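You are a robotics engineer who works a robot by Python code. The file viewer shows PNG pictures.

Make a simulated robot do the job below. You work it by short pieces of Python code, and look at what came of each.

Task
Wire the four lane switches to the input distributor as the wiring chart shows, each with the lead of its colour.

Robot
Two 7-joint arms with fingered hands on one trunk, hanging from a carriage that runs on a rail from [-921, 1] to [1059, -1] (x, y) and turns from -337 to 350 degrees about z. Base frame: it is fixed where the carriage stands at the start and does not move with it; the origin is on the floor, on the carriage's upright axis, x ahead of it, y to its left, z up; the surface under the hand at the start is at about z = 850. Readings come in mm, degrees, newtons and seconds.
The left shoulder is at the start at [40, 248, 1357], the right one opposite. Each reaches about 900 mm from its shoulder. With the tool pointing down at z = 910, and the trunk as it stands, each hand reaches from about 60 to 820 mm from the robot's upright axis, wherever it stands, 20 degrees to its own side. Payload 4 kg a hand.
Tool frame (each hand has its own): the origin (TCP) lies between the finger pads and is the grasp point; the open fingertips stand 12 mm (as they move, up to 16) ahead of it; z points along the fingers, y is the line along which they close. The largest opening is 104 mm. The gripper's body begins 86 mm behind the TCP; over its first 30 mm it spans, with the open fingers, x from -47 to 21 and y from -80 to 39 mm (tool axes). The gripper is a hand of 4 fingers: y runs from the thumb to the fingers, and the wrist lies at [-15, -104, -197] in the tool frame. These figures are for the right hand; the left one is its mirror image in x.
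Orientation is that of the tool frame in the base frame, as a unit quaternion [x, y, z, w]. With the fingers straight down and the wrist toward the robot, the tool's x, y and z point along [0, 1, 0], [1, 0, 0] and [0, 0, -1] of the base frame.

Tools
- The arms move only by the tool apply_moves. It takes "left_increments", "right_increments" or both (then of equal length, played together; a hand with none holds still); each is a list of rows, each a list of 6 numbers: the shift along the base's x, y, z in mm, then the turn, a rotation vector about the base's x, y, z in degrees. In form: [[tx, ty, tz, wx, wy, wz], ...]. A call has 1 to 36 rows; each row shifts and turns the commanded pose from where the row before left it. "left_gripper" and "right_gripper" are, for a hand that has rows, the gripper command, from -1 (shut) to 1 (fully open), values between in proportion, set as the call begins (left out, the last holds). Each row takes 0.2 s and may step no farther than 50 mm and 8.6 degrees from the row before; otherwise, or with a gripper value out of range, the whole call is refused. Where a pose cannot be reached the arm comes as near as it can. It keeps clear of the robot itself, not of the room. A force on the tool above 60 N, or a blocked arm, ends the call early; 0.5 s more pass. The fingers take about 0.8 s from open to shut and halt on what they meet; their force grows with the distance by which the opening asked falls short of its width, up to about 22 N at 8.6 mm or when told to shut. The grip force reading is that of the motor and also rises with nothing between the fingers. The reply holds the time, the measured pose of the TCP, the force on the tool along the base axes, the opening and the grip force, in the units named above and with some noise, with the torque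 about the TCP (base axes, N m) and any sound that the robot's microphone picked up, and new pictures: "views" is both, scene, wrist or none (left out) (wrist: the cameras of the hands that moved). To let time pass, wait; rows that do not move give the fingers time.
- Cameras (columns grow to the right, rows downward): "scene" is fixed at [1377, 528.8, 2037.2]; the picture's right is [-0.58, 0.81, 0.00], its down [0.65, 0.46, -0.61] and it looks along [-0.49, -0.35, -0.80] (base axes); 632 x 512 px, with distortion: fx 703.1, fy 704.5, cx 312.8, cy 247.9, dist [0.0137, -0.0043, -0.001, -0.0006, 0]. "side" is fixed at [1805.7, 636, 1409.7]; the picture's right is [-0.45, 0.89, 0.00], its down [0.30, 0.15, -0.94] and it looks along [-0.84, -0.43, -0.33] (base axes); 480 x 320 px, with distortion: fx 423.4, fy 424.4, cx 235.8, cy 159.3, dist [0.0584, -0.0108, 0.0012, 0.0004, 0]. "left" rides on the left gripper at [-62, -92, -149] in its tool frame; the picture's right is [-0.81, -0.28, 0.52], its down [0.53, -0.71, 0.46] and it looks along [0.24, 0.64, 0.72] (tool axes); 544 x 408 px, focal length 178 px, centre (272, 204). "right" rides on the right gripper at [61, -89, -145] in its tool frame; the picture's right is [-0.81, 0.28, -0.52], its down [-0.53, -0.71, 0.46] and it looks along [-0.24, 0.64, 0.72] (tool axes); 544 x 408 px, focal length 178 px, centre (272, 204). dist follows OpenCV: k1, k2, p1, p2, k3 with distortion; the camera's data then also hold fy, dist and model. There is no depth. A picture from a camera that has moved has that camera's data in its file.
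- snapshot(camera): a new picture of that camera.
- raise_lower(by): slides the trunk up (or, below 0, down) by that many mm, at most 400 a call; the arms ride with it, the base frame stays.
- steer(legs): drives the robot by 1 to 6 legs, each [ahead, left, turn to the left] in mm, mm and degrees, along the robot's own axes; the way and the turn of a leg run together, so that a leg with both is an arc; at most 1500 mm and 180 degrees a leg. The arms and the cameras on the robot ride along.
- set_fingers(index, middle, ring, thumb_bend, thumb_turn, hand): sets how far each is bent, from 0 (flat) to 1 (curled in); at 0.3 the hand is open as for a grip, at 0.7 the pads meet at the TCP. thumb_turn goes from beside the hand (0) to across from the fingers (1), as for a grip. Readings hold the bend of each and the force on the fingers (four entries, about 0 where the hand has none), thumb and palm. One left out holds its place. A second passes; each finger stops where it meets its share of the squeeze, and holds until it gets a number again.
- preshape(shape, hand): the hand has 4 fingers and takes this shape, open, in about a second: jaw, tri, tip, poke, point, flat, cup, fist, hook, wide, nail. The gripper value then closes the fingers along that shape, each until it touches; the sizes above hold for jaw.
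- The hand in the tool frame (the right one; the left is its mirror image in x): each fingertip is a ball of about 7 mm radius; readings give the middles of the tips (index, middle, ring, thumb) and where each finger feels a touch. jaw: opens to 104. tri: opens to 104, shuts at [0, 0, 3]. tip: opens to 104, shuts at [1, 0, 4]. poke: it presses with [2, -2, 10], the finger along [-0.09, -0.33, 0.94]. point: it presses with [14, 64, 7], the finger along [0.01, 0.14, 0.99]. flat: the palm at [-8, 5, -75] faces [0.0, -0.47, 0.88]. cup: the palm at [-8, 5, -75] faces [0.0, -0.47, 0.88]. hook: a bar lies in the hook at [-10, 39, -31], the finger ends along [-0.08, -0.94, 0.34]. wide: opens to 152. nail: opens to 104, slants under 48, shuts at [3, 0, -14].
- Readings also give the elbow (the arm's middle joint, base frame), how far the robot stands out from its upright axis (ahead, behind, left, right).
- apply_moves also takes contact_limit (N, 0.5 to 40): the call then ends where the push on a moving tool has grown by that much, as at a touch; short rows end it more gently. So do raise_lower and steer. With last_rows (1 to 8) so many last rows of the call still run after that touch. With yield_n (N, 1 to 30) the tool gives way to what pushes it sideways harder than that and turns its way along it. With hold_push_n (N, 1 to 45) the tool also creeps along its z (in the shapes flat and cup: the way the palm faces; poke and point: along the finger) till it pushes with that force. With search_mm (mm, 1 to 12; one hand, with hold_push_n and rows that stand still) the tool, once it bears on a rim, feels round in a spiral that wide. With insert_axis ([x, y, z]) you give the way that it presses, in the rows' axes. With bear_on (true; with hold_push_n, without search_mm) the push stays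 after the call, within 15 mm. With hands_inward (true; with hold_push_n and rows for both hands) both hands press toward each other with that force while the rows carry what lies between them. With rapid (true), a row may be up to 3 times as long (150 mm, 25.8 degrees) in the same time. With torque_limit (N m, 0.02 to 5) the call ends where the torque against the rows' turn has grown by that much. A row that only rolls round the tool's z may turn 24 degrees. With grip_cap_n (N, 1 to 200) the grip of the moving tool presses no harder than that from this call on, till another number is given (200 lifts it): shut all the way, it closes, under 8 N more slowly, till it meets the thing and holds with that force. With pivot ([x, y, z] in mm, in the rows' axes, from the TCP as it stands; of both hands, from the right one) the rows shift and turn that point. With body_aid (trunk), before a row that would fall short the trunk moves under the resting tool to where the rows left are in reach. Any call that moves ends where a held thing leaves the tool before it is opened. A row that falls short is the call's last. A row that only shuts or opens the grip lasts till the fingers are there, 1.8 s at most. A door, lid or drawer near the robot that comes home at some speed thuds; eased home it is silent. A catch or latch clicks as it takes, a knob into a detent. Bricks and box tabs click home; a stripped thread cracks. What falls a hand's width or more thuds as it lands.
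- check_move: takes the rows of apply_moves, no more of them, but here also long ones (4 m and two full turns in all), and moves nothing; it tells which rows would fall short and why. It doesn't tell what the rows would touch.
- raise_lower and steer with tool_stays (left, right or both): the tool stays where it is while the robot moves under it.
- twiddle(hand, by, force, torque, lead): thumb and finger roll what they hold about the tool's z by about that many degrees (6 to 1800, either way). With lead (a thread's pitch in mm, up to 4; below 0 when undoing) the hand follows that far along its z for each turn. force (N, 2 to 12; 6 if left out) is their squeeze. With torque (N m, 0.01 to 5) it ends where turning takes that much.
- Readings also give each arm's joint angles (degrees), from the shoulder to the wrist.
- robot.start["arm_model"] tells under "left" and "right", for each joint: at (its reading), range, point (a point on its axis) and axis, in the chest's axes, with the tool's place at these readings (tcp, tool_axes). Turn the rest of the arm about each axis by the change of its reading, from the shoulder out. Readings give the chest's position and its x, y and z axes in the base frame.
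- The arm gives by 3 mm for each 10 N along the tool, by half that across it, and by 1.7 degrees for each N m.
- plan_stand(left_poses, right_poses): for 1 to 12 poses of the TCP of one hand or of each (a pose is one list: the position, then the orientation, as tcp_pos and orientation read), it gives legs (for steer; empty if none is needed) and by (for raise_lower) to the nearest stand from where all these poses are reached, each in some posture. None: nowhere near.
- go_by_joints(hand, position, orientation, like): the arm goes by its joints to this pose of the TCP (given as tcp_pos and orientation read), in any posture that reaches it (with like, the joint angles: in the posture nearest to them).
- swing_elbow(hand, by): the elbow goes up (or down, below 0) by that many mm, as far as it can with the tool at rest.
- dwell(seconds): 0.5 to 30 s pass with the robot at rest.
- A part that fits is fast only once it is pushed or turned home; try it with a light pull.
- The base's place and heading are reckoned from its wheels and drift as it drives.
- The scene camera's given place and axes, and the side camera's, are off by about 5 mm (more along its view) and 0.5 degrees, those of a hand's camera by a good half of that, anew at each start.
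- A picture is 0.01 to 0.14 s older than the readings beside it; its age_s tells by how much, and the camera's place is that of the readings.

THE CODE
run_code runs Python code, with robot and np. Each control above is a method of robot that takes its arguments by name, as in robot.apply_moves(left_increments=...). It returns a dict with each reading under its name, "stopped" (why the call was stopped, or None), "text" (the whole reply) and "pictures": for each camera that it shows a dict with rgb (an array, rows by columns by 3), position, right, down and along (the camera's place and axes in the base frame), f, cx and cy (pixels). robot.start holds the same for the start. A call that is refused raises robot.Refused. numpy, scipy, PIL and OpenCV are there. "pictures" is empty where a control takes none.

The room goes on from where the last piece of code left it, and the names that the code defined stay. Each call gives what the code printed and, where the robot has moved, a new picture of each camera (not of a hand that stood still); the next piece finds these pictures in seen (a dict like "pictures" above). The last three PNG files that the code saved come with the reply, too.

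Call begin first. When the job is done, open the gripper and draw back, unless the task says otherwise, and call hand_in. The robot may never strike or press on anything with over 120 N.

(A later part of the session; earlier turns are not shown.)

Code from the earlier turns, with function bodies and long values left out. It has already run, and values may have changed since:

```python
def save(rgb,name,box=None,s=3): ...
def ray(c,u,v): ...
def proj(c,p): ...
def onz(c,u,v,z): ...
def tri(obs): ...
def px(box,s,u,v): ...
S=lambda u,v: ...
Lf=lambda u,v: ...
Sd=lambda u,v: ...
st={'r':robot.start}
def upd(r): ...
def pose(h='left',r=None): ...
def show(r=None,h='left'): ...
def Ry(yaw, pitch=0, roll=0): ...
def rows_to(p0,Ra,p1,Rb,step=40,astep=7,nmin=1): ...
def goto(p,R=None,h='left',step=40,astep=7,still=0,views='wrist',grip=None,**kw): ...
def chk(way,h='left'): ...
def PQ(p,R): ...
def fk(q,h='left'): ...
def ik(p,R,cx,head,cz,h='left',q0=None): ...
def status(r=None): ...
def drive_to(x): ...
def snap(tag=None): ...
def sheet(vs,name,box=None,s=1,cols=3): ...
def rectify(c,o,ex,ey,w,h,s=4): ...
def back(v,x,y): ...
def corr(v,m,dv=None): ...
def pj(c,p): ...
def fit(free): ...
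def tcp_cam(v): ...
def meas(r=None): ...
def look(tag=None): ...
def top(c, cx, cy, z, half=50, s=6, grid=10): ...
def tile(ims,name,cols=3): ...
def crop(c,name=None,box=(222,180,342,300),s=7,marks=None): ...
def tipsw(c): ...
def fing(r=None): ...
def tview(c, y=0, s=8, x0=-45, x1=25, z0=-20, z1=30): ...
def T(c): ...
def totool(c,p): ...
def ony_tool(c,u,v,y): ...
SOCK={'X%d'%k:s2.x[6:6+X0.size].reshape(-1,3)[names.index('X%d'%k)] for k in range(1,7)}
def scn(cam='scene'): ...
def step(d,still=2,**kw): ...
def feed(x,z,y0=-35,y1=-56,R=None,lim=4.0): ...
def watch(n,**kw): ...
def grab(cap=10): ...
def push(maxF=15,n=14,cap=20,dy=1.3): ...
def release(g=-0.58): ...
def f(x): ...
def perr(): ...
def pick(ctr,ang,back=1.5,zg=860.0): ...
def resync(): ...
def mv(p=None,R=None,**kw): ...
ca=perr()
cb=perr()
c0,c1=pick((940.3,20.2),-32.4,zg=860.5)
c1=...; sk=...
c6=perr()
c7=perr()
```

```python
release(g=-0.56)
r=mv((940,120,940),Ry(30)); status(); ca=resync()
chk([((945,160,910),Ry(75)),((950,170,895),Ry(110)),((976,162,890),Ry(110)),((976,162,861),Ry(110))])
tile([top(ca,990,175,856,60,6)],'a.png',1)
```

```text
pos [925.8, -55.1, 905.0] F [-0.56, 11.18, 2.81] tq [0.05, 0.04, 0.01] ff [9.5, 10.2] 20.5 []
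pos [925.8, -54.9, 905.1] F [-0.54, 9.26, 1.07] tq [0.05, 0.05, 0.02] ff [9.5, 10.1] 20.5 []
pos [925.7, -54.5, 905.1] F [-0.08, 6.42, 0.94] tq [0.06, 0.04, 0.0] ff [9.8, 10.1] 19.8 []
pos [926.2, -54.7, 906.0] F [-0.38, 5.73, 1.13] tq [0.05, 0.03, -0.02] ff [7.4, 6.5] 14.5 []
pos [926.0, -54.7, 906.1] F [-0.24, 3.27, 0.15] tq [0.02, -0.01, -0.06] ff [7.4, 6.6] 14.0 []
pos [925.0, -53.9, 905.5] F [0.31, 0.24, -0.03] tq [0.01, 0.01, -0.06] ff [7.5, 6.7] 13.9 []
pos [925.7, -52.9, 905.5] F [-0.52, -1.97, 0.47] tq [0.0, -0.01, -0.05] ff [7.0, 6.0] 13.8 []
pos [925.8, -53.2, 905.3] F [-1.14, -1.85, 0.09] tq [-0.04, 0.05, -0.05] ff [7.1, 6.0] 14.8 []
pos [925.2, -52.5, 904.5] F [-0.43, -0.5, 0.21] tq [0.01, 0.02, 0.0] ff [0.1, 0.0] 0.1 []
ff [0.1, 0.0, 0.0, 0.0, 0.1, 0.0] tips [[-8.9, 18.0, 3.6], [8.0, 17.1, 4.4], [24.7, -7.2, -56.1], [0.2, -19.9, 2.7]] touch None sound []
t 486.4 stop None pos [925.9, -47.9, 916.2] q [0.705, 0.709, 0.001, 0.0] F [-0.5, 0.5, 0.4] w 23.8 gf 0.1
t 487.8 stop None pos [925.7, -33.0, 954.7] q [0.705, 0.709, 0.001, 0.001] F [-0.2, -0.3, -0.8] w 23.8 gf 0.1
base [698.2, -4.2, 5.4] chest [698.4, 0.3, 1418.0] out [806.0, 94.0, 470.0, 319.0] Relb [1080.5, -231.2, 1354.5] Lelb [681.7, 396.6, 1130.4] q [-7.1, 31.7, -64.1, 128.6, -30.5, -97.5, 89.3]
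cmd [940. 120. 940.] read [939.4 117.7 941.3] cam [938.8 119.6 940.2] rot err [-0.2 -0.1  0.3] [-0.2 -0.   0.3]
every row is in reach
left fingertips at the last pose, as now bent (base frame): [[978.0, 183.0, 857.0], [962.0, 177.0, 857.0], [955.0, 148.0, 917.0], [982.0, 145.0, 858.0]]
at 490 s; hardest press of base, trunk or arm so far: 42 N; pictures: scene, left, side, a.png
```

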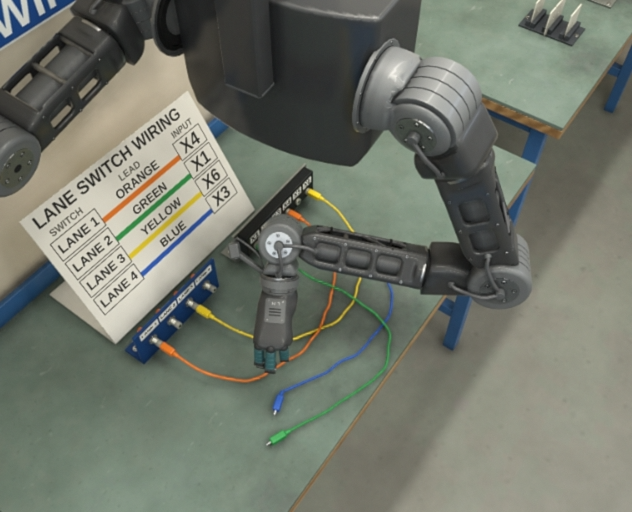

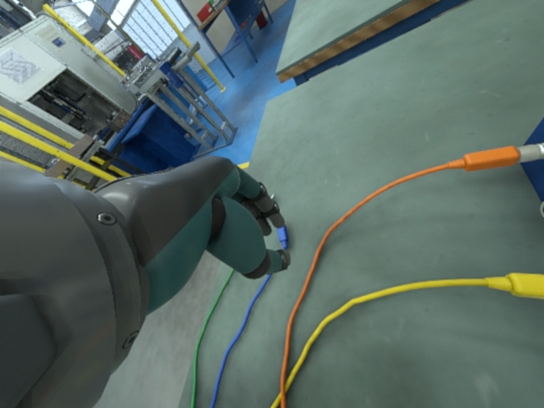

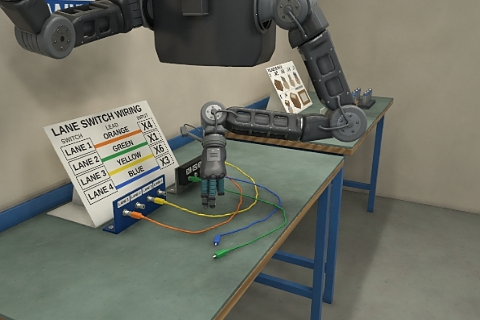

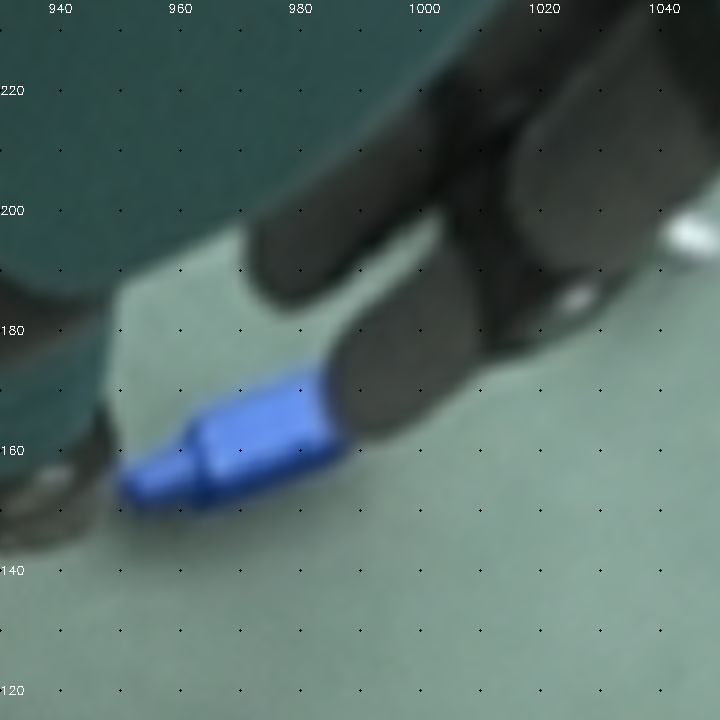

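```python
r=mv((945,160,910),Ry(75)); status()
if not r['stopped']: r=mv((945,165,895),Ry(110)); status()
ca=perr()
if not r['stopped']: r=mv((950,180,890),Ry(110)); 
cb=perr()
tile([top(c,978,163,856,45,7) for c in (ca,cb)],'a.png',2)
```

```text
base [698.3, -4.2, 5.4] chest [698.4, 0.4, 1417.6] out [806.0, 122.0, 363.0, 319.0] Relb [1080.5, -231.2, 1354.5] Lelb [628.0, 286.6, 1103.1] q [-19.6, 10.9, -42.8, 116.9, -41.2, -107.8, 106.0]
base [698.2, -4.2, 5.4] chest [698.4, 0.3, 1418.3] out [806.0, 113.0, 311.0, 319.0] Relb [1080.5, -231.2, 1354.5] Lelb [638.0, 192.9, 1105.5] q [-19.8, -6.4, -29.2, 107.3, -45.2, -115.2, 122.9]
cmd [945. 165. 895.] read [944.3 165.2 895.1] cam [946.6 167.4 895.3] rot err [-0.  -0.1  0. ] [-0.1 -0.   0. ]
cmd [950. 180. 890.] read [950.  180.4 889.3] cam [950.7 182.  890.5] rot err [-0.1 -0.1 -0. ] [-0.1 -0.   0. ]
at 495 s; hardest press of base, trunk or arm so far: 42 N; pictures: scene, left, side, a.png
```

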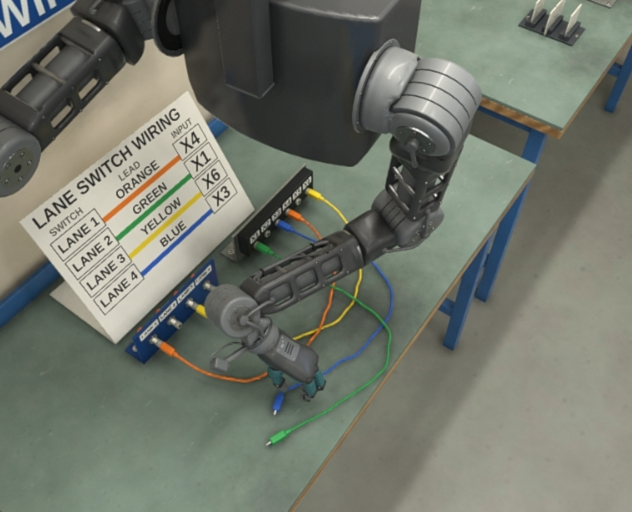

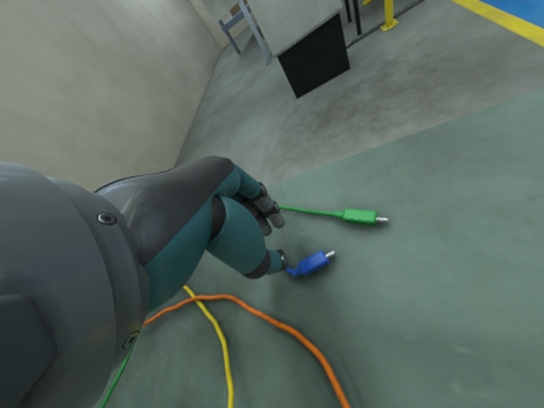

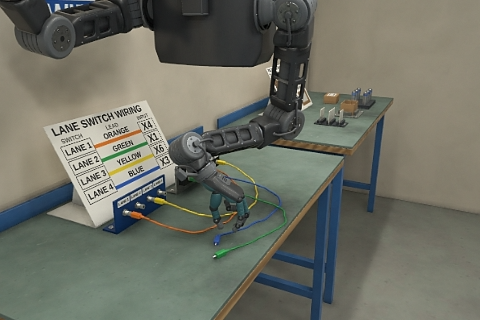

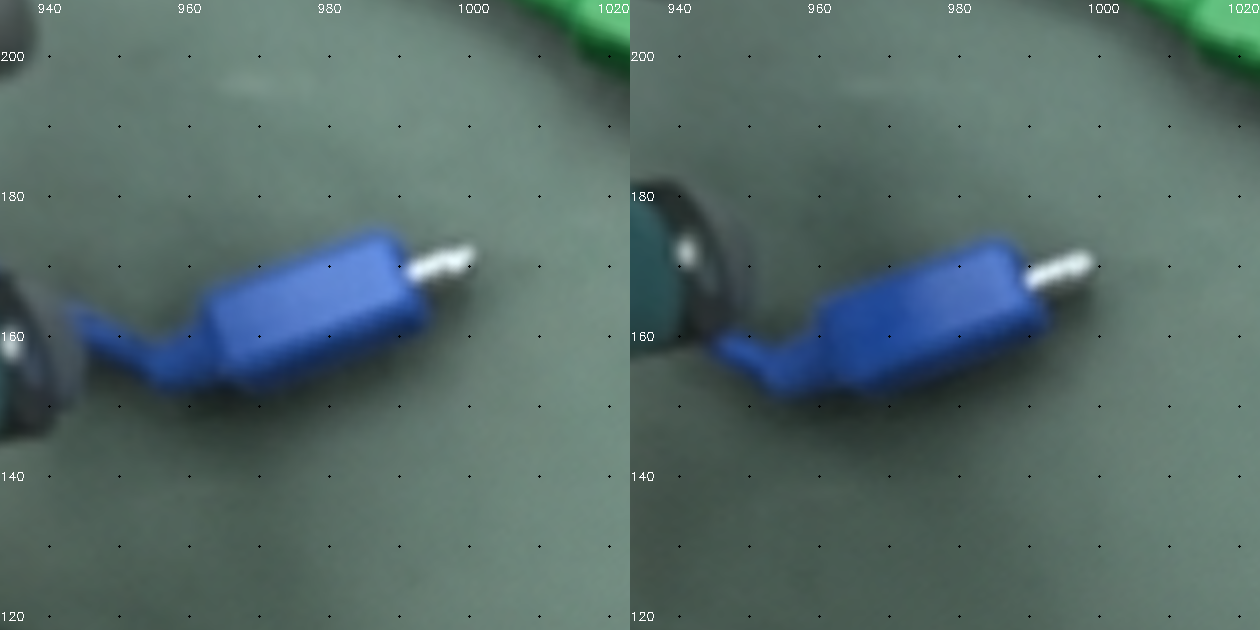

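```python
c0,c1=pick((975.7,161.2),20.0,zg=860.5)
tile([crop(c,s=8,box=(250,195,325,280)) for c in (c0,c1)],'b.png',2)
if abs(st['r']['left_tcp_pos'][2]-862)<2.5:
    c1,c2=grab()
    sk=SOCK['L4']
    mv((970,140,935),Ry(80),step=15,astep=5)
    mv((950,80,955),Ry(35),step=15,astep=5)
    r=mv((905,20,955),Ry(5),step=15,astep=5); fing(); status()
    c3=look()
    tile([tview(c,-1.5) for c in (c1,c2,c3)],'c.png',3)
```

```text
t 499.6 stop None pos [974.1, 161.2, 862.2] q [-0.174, 0.985, -0.001, 0.0] F [-0.6, -1.0, 2.6] w 23.8 gf 0.1
ff [0.0, 0.0, 0.0, 0.0, 2.8, 0.1] tips [[-8.9, 18.0, 3.6], [8.0, 17.1, 4.4], [24.7, -7.2, -56.1], [0.2, -19.9, 2.7]] touch [None, None, None, [-2.5, -22.5, 12.1]] sound []
[973.9 161.3 862.2] [974.9 163.9 862.5] [974.3 160.7 860.5]
t 502.6 stop None pos [973.9, 161.2, 862.2] q [-0.174, 0.985, -0.001, 0.0] F [-0.1, -1.1, 3.0] w 8.6 gf 10.2
ff [4.7, 4.7, 0.1, 0.0, 12.2, 0.1] tips [[-8.5, 10.8, 3.0], [7.9, 10.6, 4.3], [24.5, -5.4, -66.1], [0.0, -12.5, 3.3]] touch [[-9.1, 5.5, 3.2], [7.4, 5.0, 3.8], None, [-0.1, -10.4, 4.9]] sound []
ff [4.8, 5.3, 0.0, 0.1, 10.0, 0.1] tips [[-9.0, 9.9, 2.3], [8.7, 10.2, 4.1], [24.7, -5.1, -66.2], [0.0, -12.5, 3.3]] touch [[-8.5, 6.0, 2.9], [9.0, 4.9, 4.3], None, [-0.5, -8.0, 3.3]] sound []
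ff [4.0, 5.3, 0.1, 0.1, 9.3, 0.1] tips [[-9.0, 9.9, 2.3], [8.7, 10.2, 4.1], [24.7, -5.1, -66.2], [0.4, -12.6, 2.3]] touch [[-9.2, 4.7, 3.2], [9.1, 5.0, 4.2], None, [1.6, -8.4, 3.2]] sound []
base [698.2, -4.2, 5.4] chest [698.4, 0.4, 1417.6] out [806.0, 94.0, 415.0, 319.0] Relb [1084.4, -226.7, 1356.2] Lelb [644.5, 338.7, 1115.2] q [-14.3, 22.0, -67.7, 126.9, -39.2, -86.4, 66.0]
at 511 s; hardest press of base, trunk or arm so far: 42 N; pictures: scene, left, side, b.png, c.png
```

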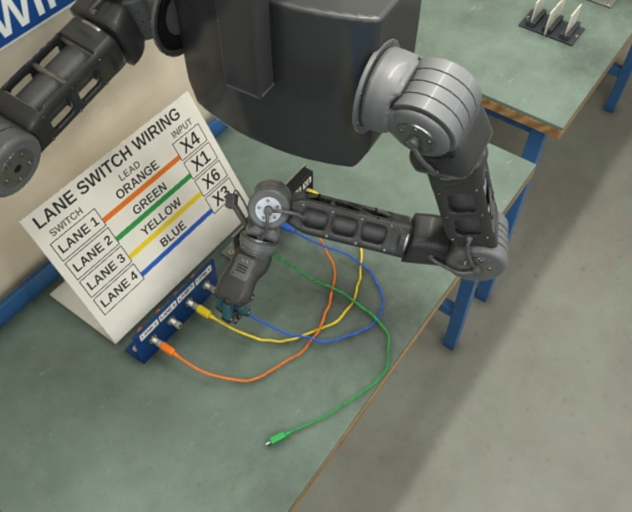

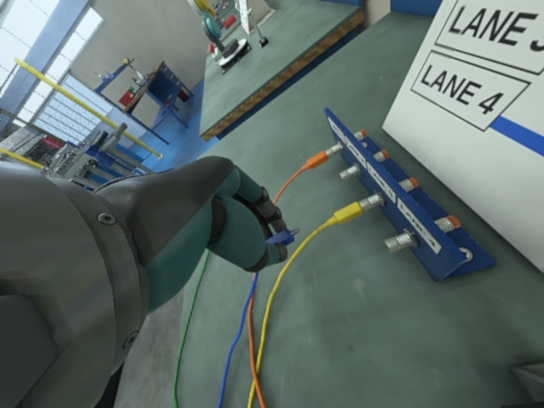

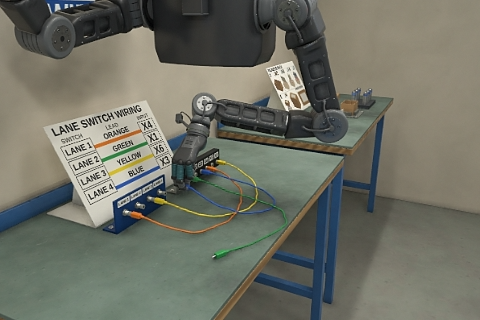

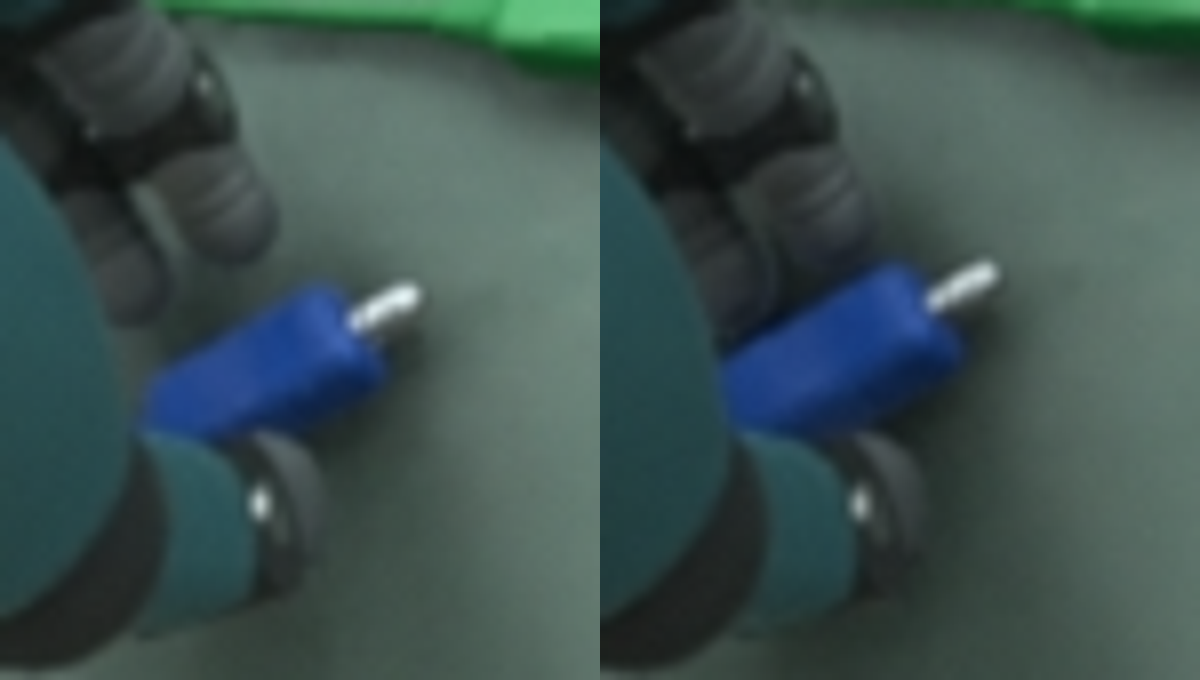

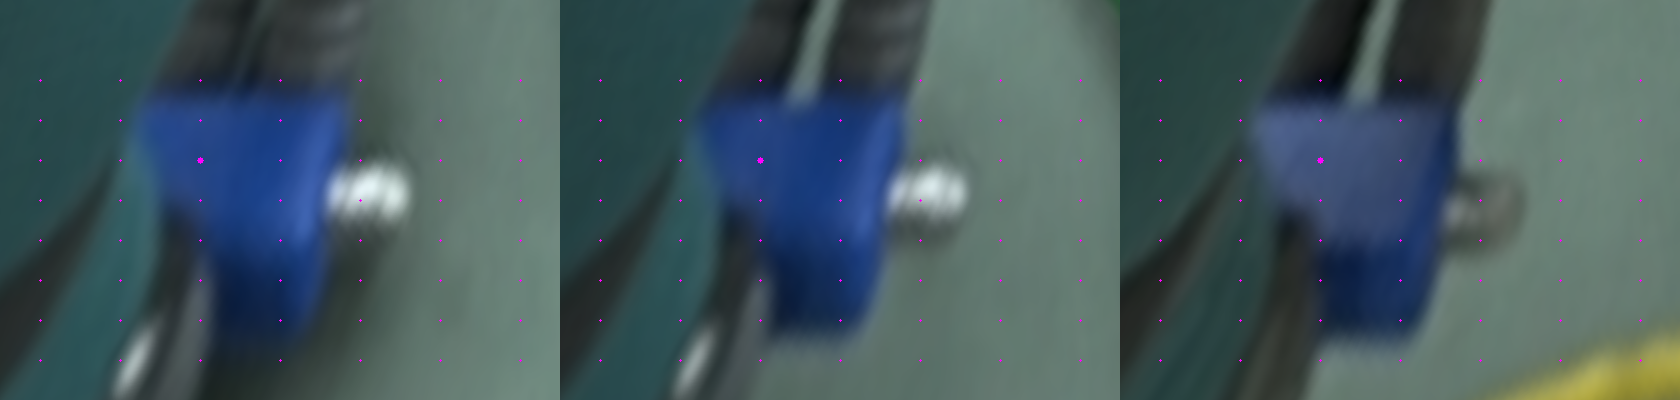

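```python
mv((876,-5,930),Ry(0),step=12,astep=5)
r=mv((sk[0]+1.5,-22,sk[2]+6.5),Ry(0),step=8); show(); fing()
c3=perr(); status()
tile([crop(c3,marks=[sk,sk+[0,10,0],sk+[0,20,0],sk+[0,30,0]],s=8,box=(245,175,365,280))],'a.png',1)
```

```text
t 513.6 stop None pos [875.7, -22.4, 903.9] q [0.706, 0.708, 0.002, 0.001] F [0.0, 0.2, 0.0] w 9.3 gf 10.0
ff [4.3, 5.2, 0.0, 0.1, 9.4, 0.0] tips [[-9.0, 9.9, 2.3], [8.4, 10.0, 3.9], [24.7, -5.1, -66.2], [-0.5, -12.2, 2.9]] touch [[-8.6, 4.6, 3.2], [8.9, 4.3, 3.4], None, [-0.3, -7.8, 3.2]] sound []
cmd [875.6 -22.  904.4] read [875.8 -22.1 904.2] cam [875.1 -22.6 903.3] rot err [-0.  -0.1  0.1] [ 0.1 -0.2  0.2]
base [698.3, -4.2, 5.4] chest [698.4, 0.5, 1417.6] out [806.0, 97.0, 390.0, 319.0] Relb [1084.4, -226.7, 1356.2] Lelb [634.7, 318.7, 1110.4] q [-14.9, 18.7, -72.2, 116.0, -43.3, -79.7, 69.5]
at 514 s; hardest press of base, trunk or arm so far: 42 N; pictures: scene, left, side, a.png
```

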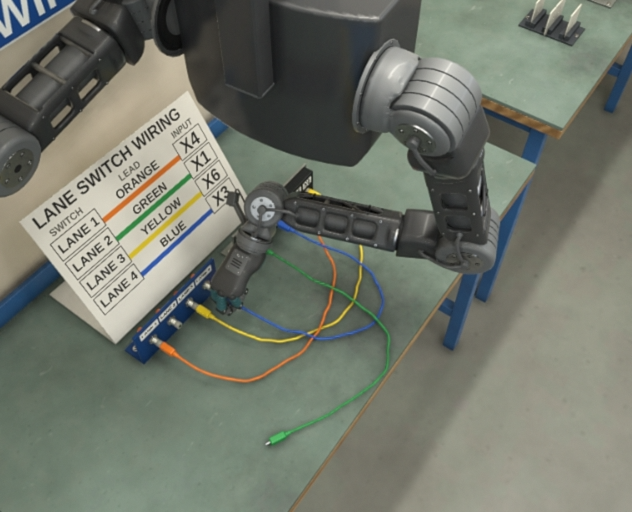

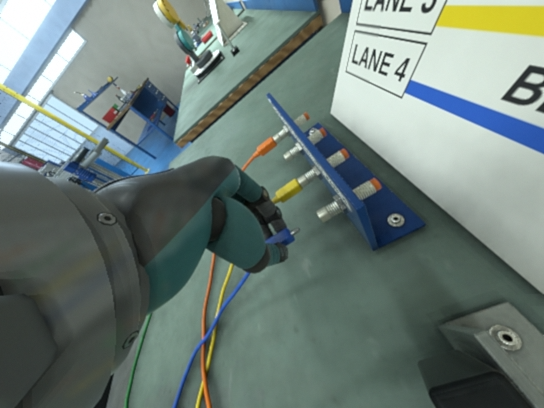

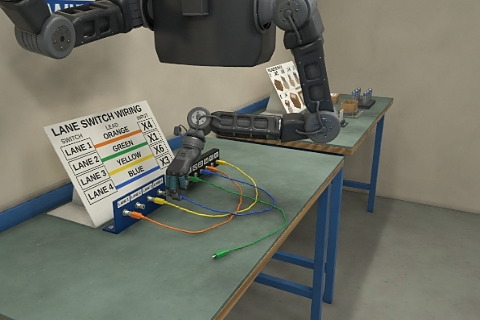

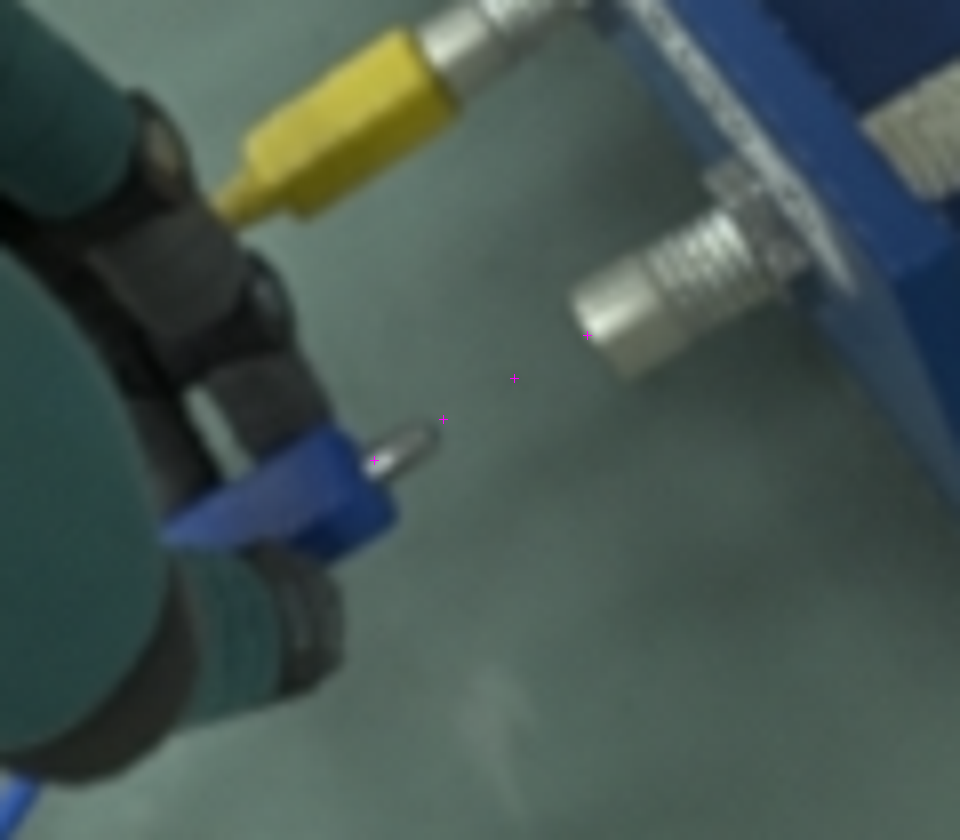

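```python
r=feed(875.7,904.8,y0=-38,y1=-58,lim=3.0)
c6=perr()
ok=False
if (c6['p'][1]+c6['pc'][1])/2<-45.5:
    ok=push(maxF=14,n=14,cap=20); print(ok)
    if ok: r=step([0,-1.0,0])
    fing()
c7=perr()
tile([crop(c,s=8,box=(255,190,335,270),marks=[sk]) for c in (c6,c7)],'a.png',2)
```

```text
STOPPED stopped in row 12 (left hand): the force on the tool changed by as much as was asked; the commanded pose now lies on the row's line, as far along as the tool got
t 518.4 stop stopped in row 12 (left hand): the force on the tool changed by as much as was asked; the commanded pose now lies on the row's line, as far along as the tool got pos [875.8, -47.0, 904.5] q [0.706, 0.708, 0.002, 0.001] F [-1.1, 0.6, 0.5] w 8.1 gf 10.1
ff [4.1, 5.3, 0.1, 0.1, 9.4, 0.0] tips [[-9.0, 9.9, 2.3], [8.4, 10.0, 3.9], [24.7, -5.1, -66.2], [1.0, -13.9, 3.9]] touch [[-9.7, 5.4, 2.9], [9.3, 5.0, 4.1], None, [1.1, -7.3, 2.9]] sound []
cmd [875.7 -47.  904.8] read [875.8 -47.  904.5] cam [875.6 -47.3 905.3] rot err [ 0.1 -0.2  0.1] [ 0.1 -0.2  0.2]
pos [875.8, -47.2, 904.4] F [0.18, 2.45, 0.15] tq [-0.02, 0.03, 0.01] ff [4.1, 5.2] 9.3 []
pos [876.0, -47.4, 904.2] F [-0.32, 4.0, 0.48] tq [-0.01, -0.01, -0.04] ff [3.9, 5.1] 9.2 []
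pos [875.8, -47.6, 904.2] F [-0.31, 4.72, 0.28] tq [-0.01, 0.04, -0.03] ff [9.9, 10.2] 19.9 []
pos [876.4, -50.0, 904.7] F [0.58, 6.72, 0.99] tq [0.0, -0.02, 0.02] ff [10.2, 10.2] 19.9 []
pos [875.7, -49.7, 904.9] F [0.62, 7.16, 0.74] tq [0.01, 0.01, 0.0] ff [9.7, 10.3] 19.9 []
pos [876.6, -49.6, 905.0] F [0.36, 7.99, 1.04] tq [-0.01, -0.01, -0.03] ff [9.0, 10.4] 20.2 []
pos [877.0, -51.7, 905.3] F [-1.07, 8.79, 0.36] tq [0.05, 0.03, -0.03] ff [9.3, 10.1] 20.1 []
pos [876.8, -52.1, 904.9] F [-0.26, 9.37, 1.02] tq [0.04, -0.02, 0.0] ff [9.9, 9.9] 19.9 []
pos [877.3, -52.1, 904.9] F [-0.04, 10.67, 1.38] tq [0.0, 0.01, 0.0] ff [9.9, 10.4] 20.2 []
pos [875.5, -55.7, 906.3] F [0.11, 9.2, 0.92] tq [0.0, -0.01, -0.03] ff [9.9, 9.7] 20.0 ['heard: snap']
True
pos [876.7, -55.5, 904.9] F [0.02, 9.27, 1.19] tq [0.05, 0.03, 0.0] ff [10.0, 9.8] 20.0 []
ff [10.0, 9.8, 0.0, 0.0, 20.0, 0.0] tips [[-6.6, 8.3, 3.2], [10.4, 10.4, 2.3], [24.1, -4.5, -64.9], [2.4, -12.4, 3.2]] touch [[-6.8, 5.3, 3.2], [10.4, 5.1, 3.0], None, [1.7, -7.5, 2.5]] sound []
cmd [875.7 -61.  906.1] read [876.8 -55.5 904.9] cam [876.8 -56.1 905.5] rot err [ 0.4 -0.2  0.2] [ 0.5 -0.2  0.2]
at 528 s; hardest press of base, trunk or arm so far: 42 N; pictures: scene, left, side, a.png
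```

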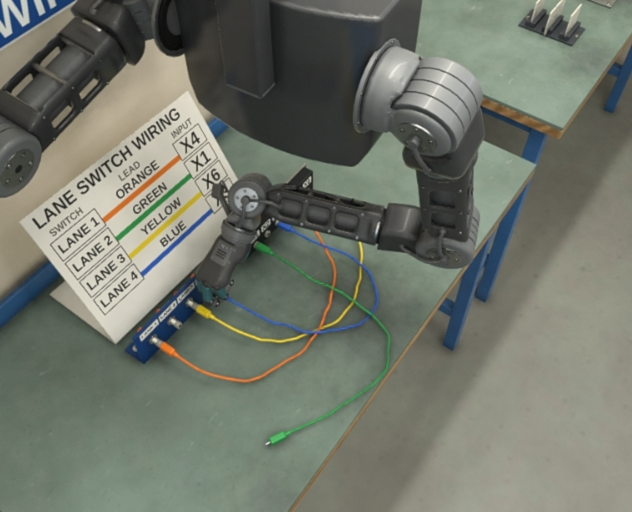

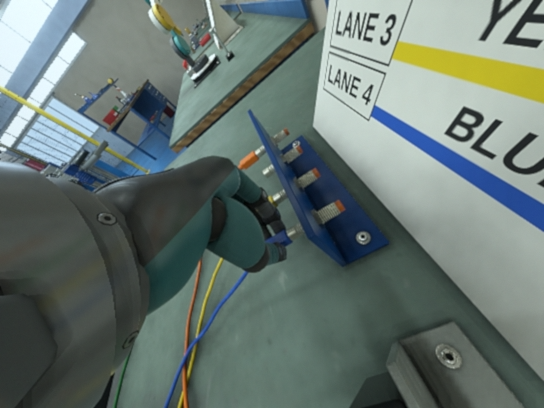

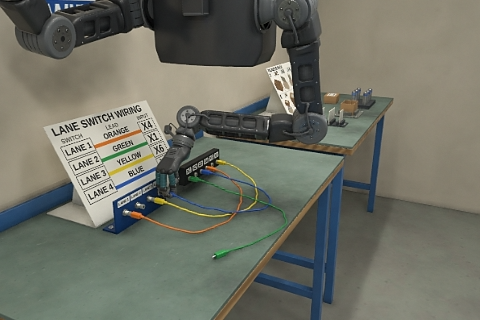

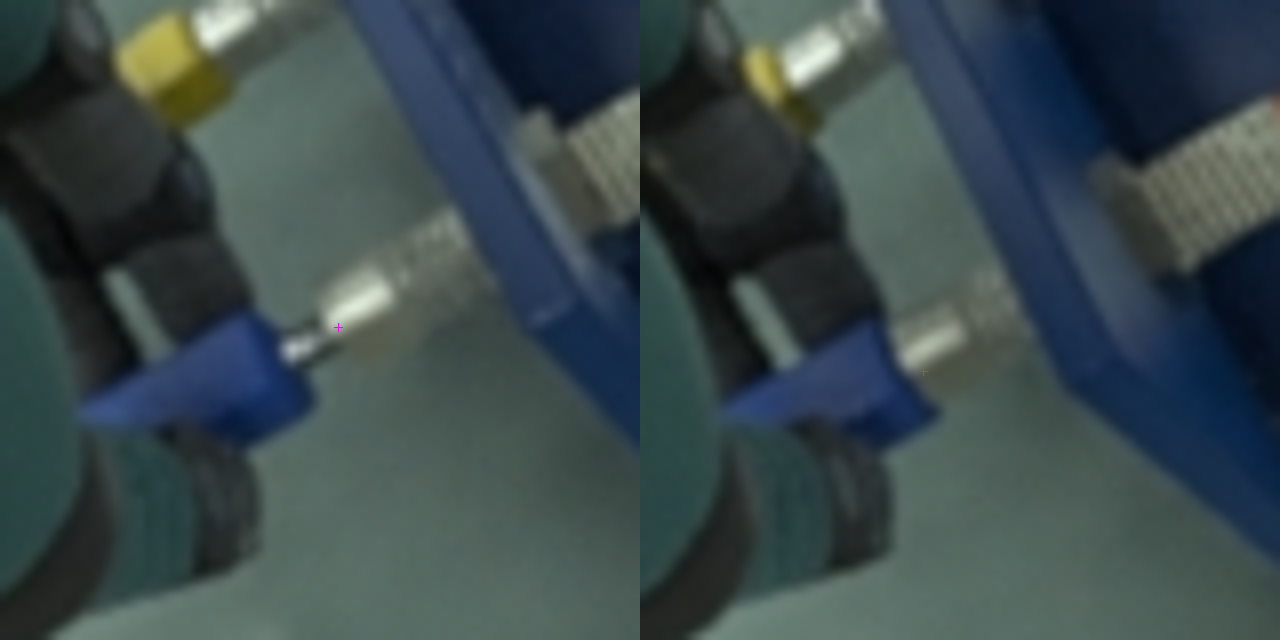

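```python
release(g=-0.56)
r=mv((950,130,950),Ry(30)); status()
r=mv((995,225,900),Ry(68)); status(); ca=resync()
r=mv((1005,240,890),Ry(68)); cb=perr()
tile([top(c,1030,203,856,45,7) for c in (ca,cb)],'a.png',2)
```

```text
pos [876.8, -55.8, 904.9] F [-0.91, 10.99, 0.69] tq [0.04, 0.01, -0.04] ff [9.8, 9.6] 20.1 []
pos [876.9, -55.5, 904.9] F [-1.34, 9.14, 0.09] tq [0.04, -0.03, -0.03] ff [9.2, 9.5] 20.3 []
pos [876.7, -55.1, 905.1] F [0.0, 5.68, -1.18] tq [-0.03, -0.03, -0.04] ff [9.2, 10.0] 19.4 []
pos [876.5, -55.3, 906.0] F [0.46, 2.17, -1.53] tq [-0.01, -0.03, -0.05] ff [6.9, 7.9] 14.4 []
pos [876.6, -55.2, 906.2] F [0.31, 0.6, -3.14] tq [-0.03, -0.02, -0.05] ff [6.7, 7.5] 14.0 []
pos [876.2, -55.9, 907.0] F [0.58, -2.22, -2.78] tq [0.0, 0.03, -0.05] ff [6.5, 7.1] 13.3 []
pos [876.2, -56.0, 906.6] F [-0.08, -0.89, -1.18] tq [0.02, 0.03, -0.01] ff [6.3, 7.2] 13.3 []
pos [876.6, -55.9, 907.0] F [-0.04, -0.37, -0.31] tq [0.01, -0.01, 0.01] ff [0.1, 0.0] 0.1 []
ff [0.1, 0.0, 0.0, 0.0, 0.1, 0.0] tips [[-8.6, 17.4, 3.9], [8.7, 18.3, 3.5], [25.5, -7.3, -55.6], [0.5, -18.7, 2.5]] touch None sound []
t 536.2 stop None pos [876.4, -50.1, 918.2] q [0.706, 0.708, 0.002, 0.0] F [-0.4, -0.1, -0.4] w 24.2 gf 0.0
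t 537.8 stop None pos [876.0, -34.9, 957.8] q [0.706, 0.708, 0.002, 0.0] F [0.0, 0.5, -0.2] w 24.2 gf 0.1
base [698.2, -4.1, 5.4] chest [699.7, -0.0, 1418.6] out [806.0, 111.0, 444.0, 319.0] Relb [1082.7, -227.5, 1358.0] Lelb [628.9, 364.4, 1125.6] q [-18.8, 25.7, -51.1, 130.1, -36.0, -91.2, 77.6]
base [698.2, -4.2, 5.4] chest [699.6, 0.1, 1418.9] out [806.0, 105.0, 392.0, 319.0] Relb [1082.7, -227.5, 1358.0] Lelb [639.9, 314.3, 1105.0] q [-17.8, 15.7, -33.2, 116.5, -34.0, -97.9, 95.9]
cmd [995. 225. 900.] read [994.6 224.7 900. ] cam [994.7 226.3 899.8] rot err [-0.1 -0.3  0.1] [-0.3 -0.2  0.1]
cmd [1005.  240.  890.] read [1004.8  237.   889.7] cam [1005.2  238.1  891. ] rot err [-0.3 -0.2  0.1] [-0.3 -0.2  0.1]
at 544 s; hardest press of base, trunk or arm so far: 42 N; pictures: scene, left, side, a.png
```

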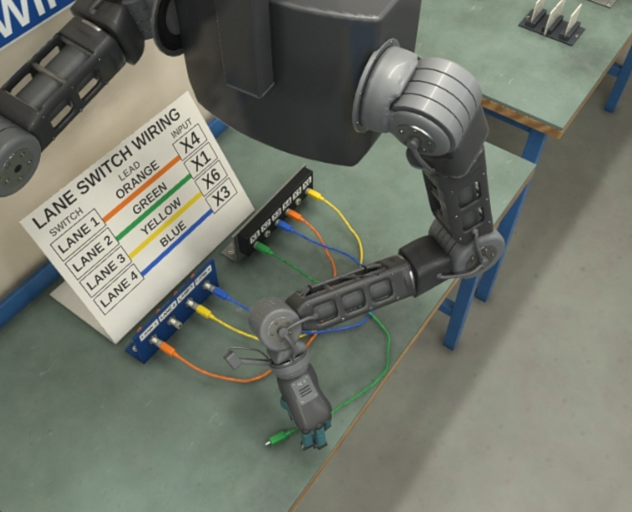

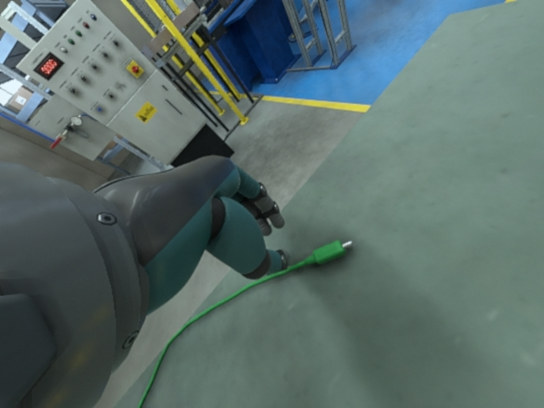

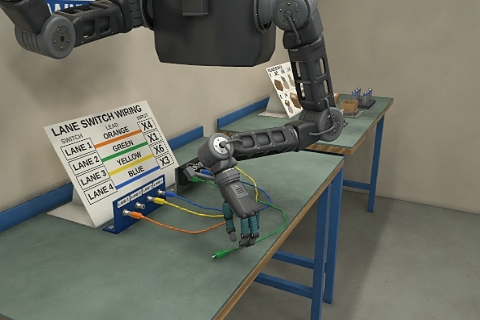

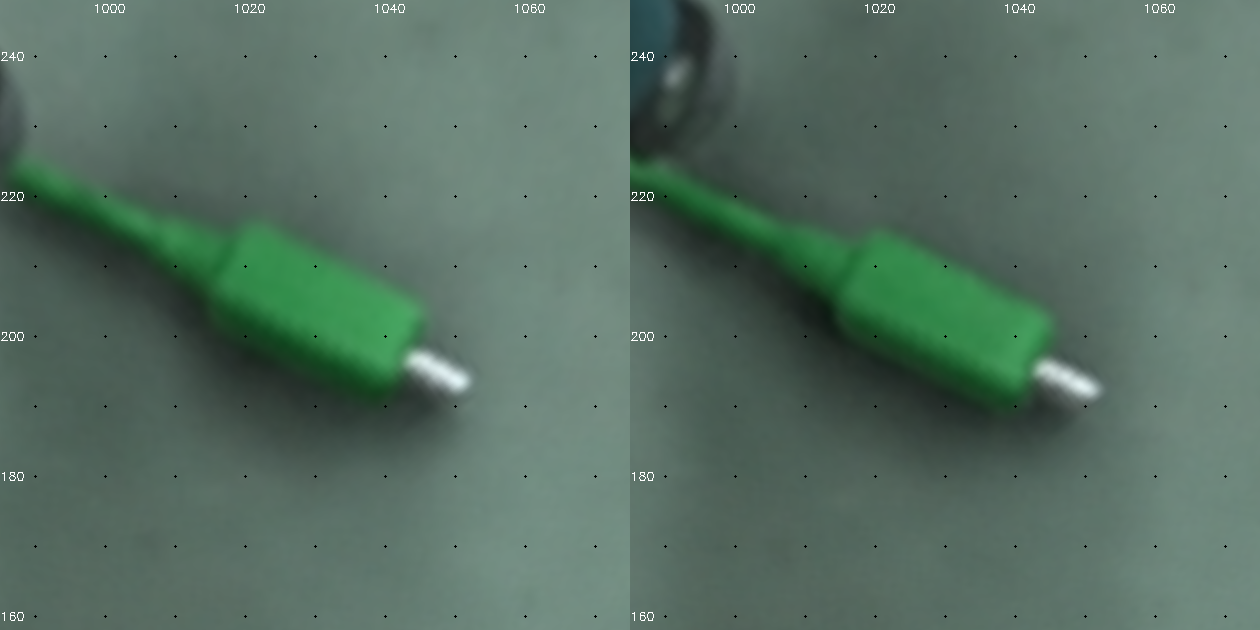

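```python
c0,c1=pick((1029.2,203.0),-25.2,zg=860.5)
tile([crop(c,s=8,box=(250,195,325,280)) for c in (c0,c1)],'b.png',2)
if abs(st['r']['left_tcp_pos'][2]-862)<2.5:
    c1,c2=grab()
    sk=SOCK['L2']
    mv((1020,150,935),Ry(45),step=15,astep=5)
    mv((995,60,950),Ry(15),step=15,astep=5)
    mv((976,-10,935),Ry(0),step=12,astep=5)
    r=mv((sk[0]+1.5,-22,sk[2]+6.6),Ry(0),step=6,contact_limit=5); show(); fing()
    c3=perr(); status()
    tile([tview(c,-1.5) for c in (c1,c2,c3)],'c.png',3)
    tile([crop(c3,marks=[sk,sk+[0,10,0],sk+[0,20,0],sk+[0,30,0]],s=8,box=(245,175,365,280))],'a.png',1)
```

```text
STOPPED stopped in row 5 (left hand): the force on the tool changed by as much as was asked; the commanded pose now lies on the row's line, as far along as the tool got
t 548.2 stop stopped in row 5 (left hand): the force on the tool changed by as much as was asked; the commanded pose now lies on the row's line, as far along as the tool got pos [1027.7, 202.6, 860.9] q [0.218, 0.976, 0.001, -0.002] F [-0.6, -0.5, 0.4] w 24.3 gf 0.1
ff [0.0, 0.1, 0.0, 0.0, 0.4, 0.1] tips [[-8.6, 17.4, 3.9], [7.8, 18.1, 4.0], [25.5, -7.3, -55.6], [0.5, -18.7, 2.5]] touch [None, None, None, [-3.6, -22.3, 12.0]] sound []
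[1027.8  202.6  860.9] [1028.4  202.7  862.4] [1027.8  203.6  860.4]
t 551.0 stop None pos [1027.9, 202.7, 860.9] q [0.218, 0.976, 0.001, -0.002] F [1.0, 0.8, -0.4] w 10.4 gf 10.1
ff [4.6, 4.0, 0.0, 0.0, 8.5, 0.0] tips [[-9.2, 10.9, 3.9], [9.1, 10.6, 3.9], [24.3, -6.5, -65.2], [-0.2, -12.2, 1.2]] touch [[-9.6, 5.7, 3.4], [8.8, 6.0, 2.9], None, [-0.4, -6.7, 3.4]] sound []
ff [4.5, 3.9, 0.1, 0.1, 8.4, 0.1] tips [[-9.2, 10.9, 3.9], [9.1, 10.6, 3.9], [24.8, -3.8, -66.1], [-0.2, -12.2, 1.2]] touch [[-8.9, 6.3, 4.3], [8.6, 5.3, 3.2], None, [-0.2, -6.4, 3.4]] sound []
t 560.5 stop None pos [976.6, -24.1, 907.8] q [0.706, 0.708, -0.001, 0.002] F [-0.1, -0.5, -0.9] w 9.7 gf 10.0
ff [4.3, 3.9, 0.0, 0.0, 8.4, 0.0] tips [[-7.9, 9.6, 3.1], [9.8, 10.7, 3.4], [24.8, -3.8, -66.1], [-1.3, -13.2, 2.5]] touch [[-8.3, 5.2, 3.4], [8.9, 5.3, 2.5], None, [0.7, -8.1, 3.5]] sound []
cmd [976.  -22.  904.6] read [976.6 -23.9 907.6] cam [976.7 -22.7 905.3] rot err [-0.2 -0.   0.3] [-0.2 -0.1  0.2]
base [698.3, -4.2, 5.4] chest [699.5, 0.1, 1417.2] out [806.0, 94.0, 367.0, 319.0] Relb [1078.7, -228.3, 1354.8] Lelb [699.4, 298.3, 1094.0] q [-4.9, 13.8, -64.9, 110.7, -31.2, -78.0, 62.8]
at 561 s; hardest press of base, trunk or arm so far: 42 N; pictures: scene, left, side, b.png, c.png, a.png
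```

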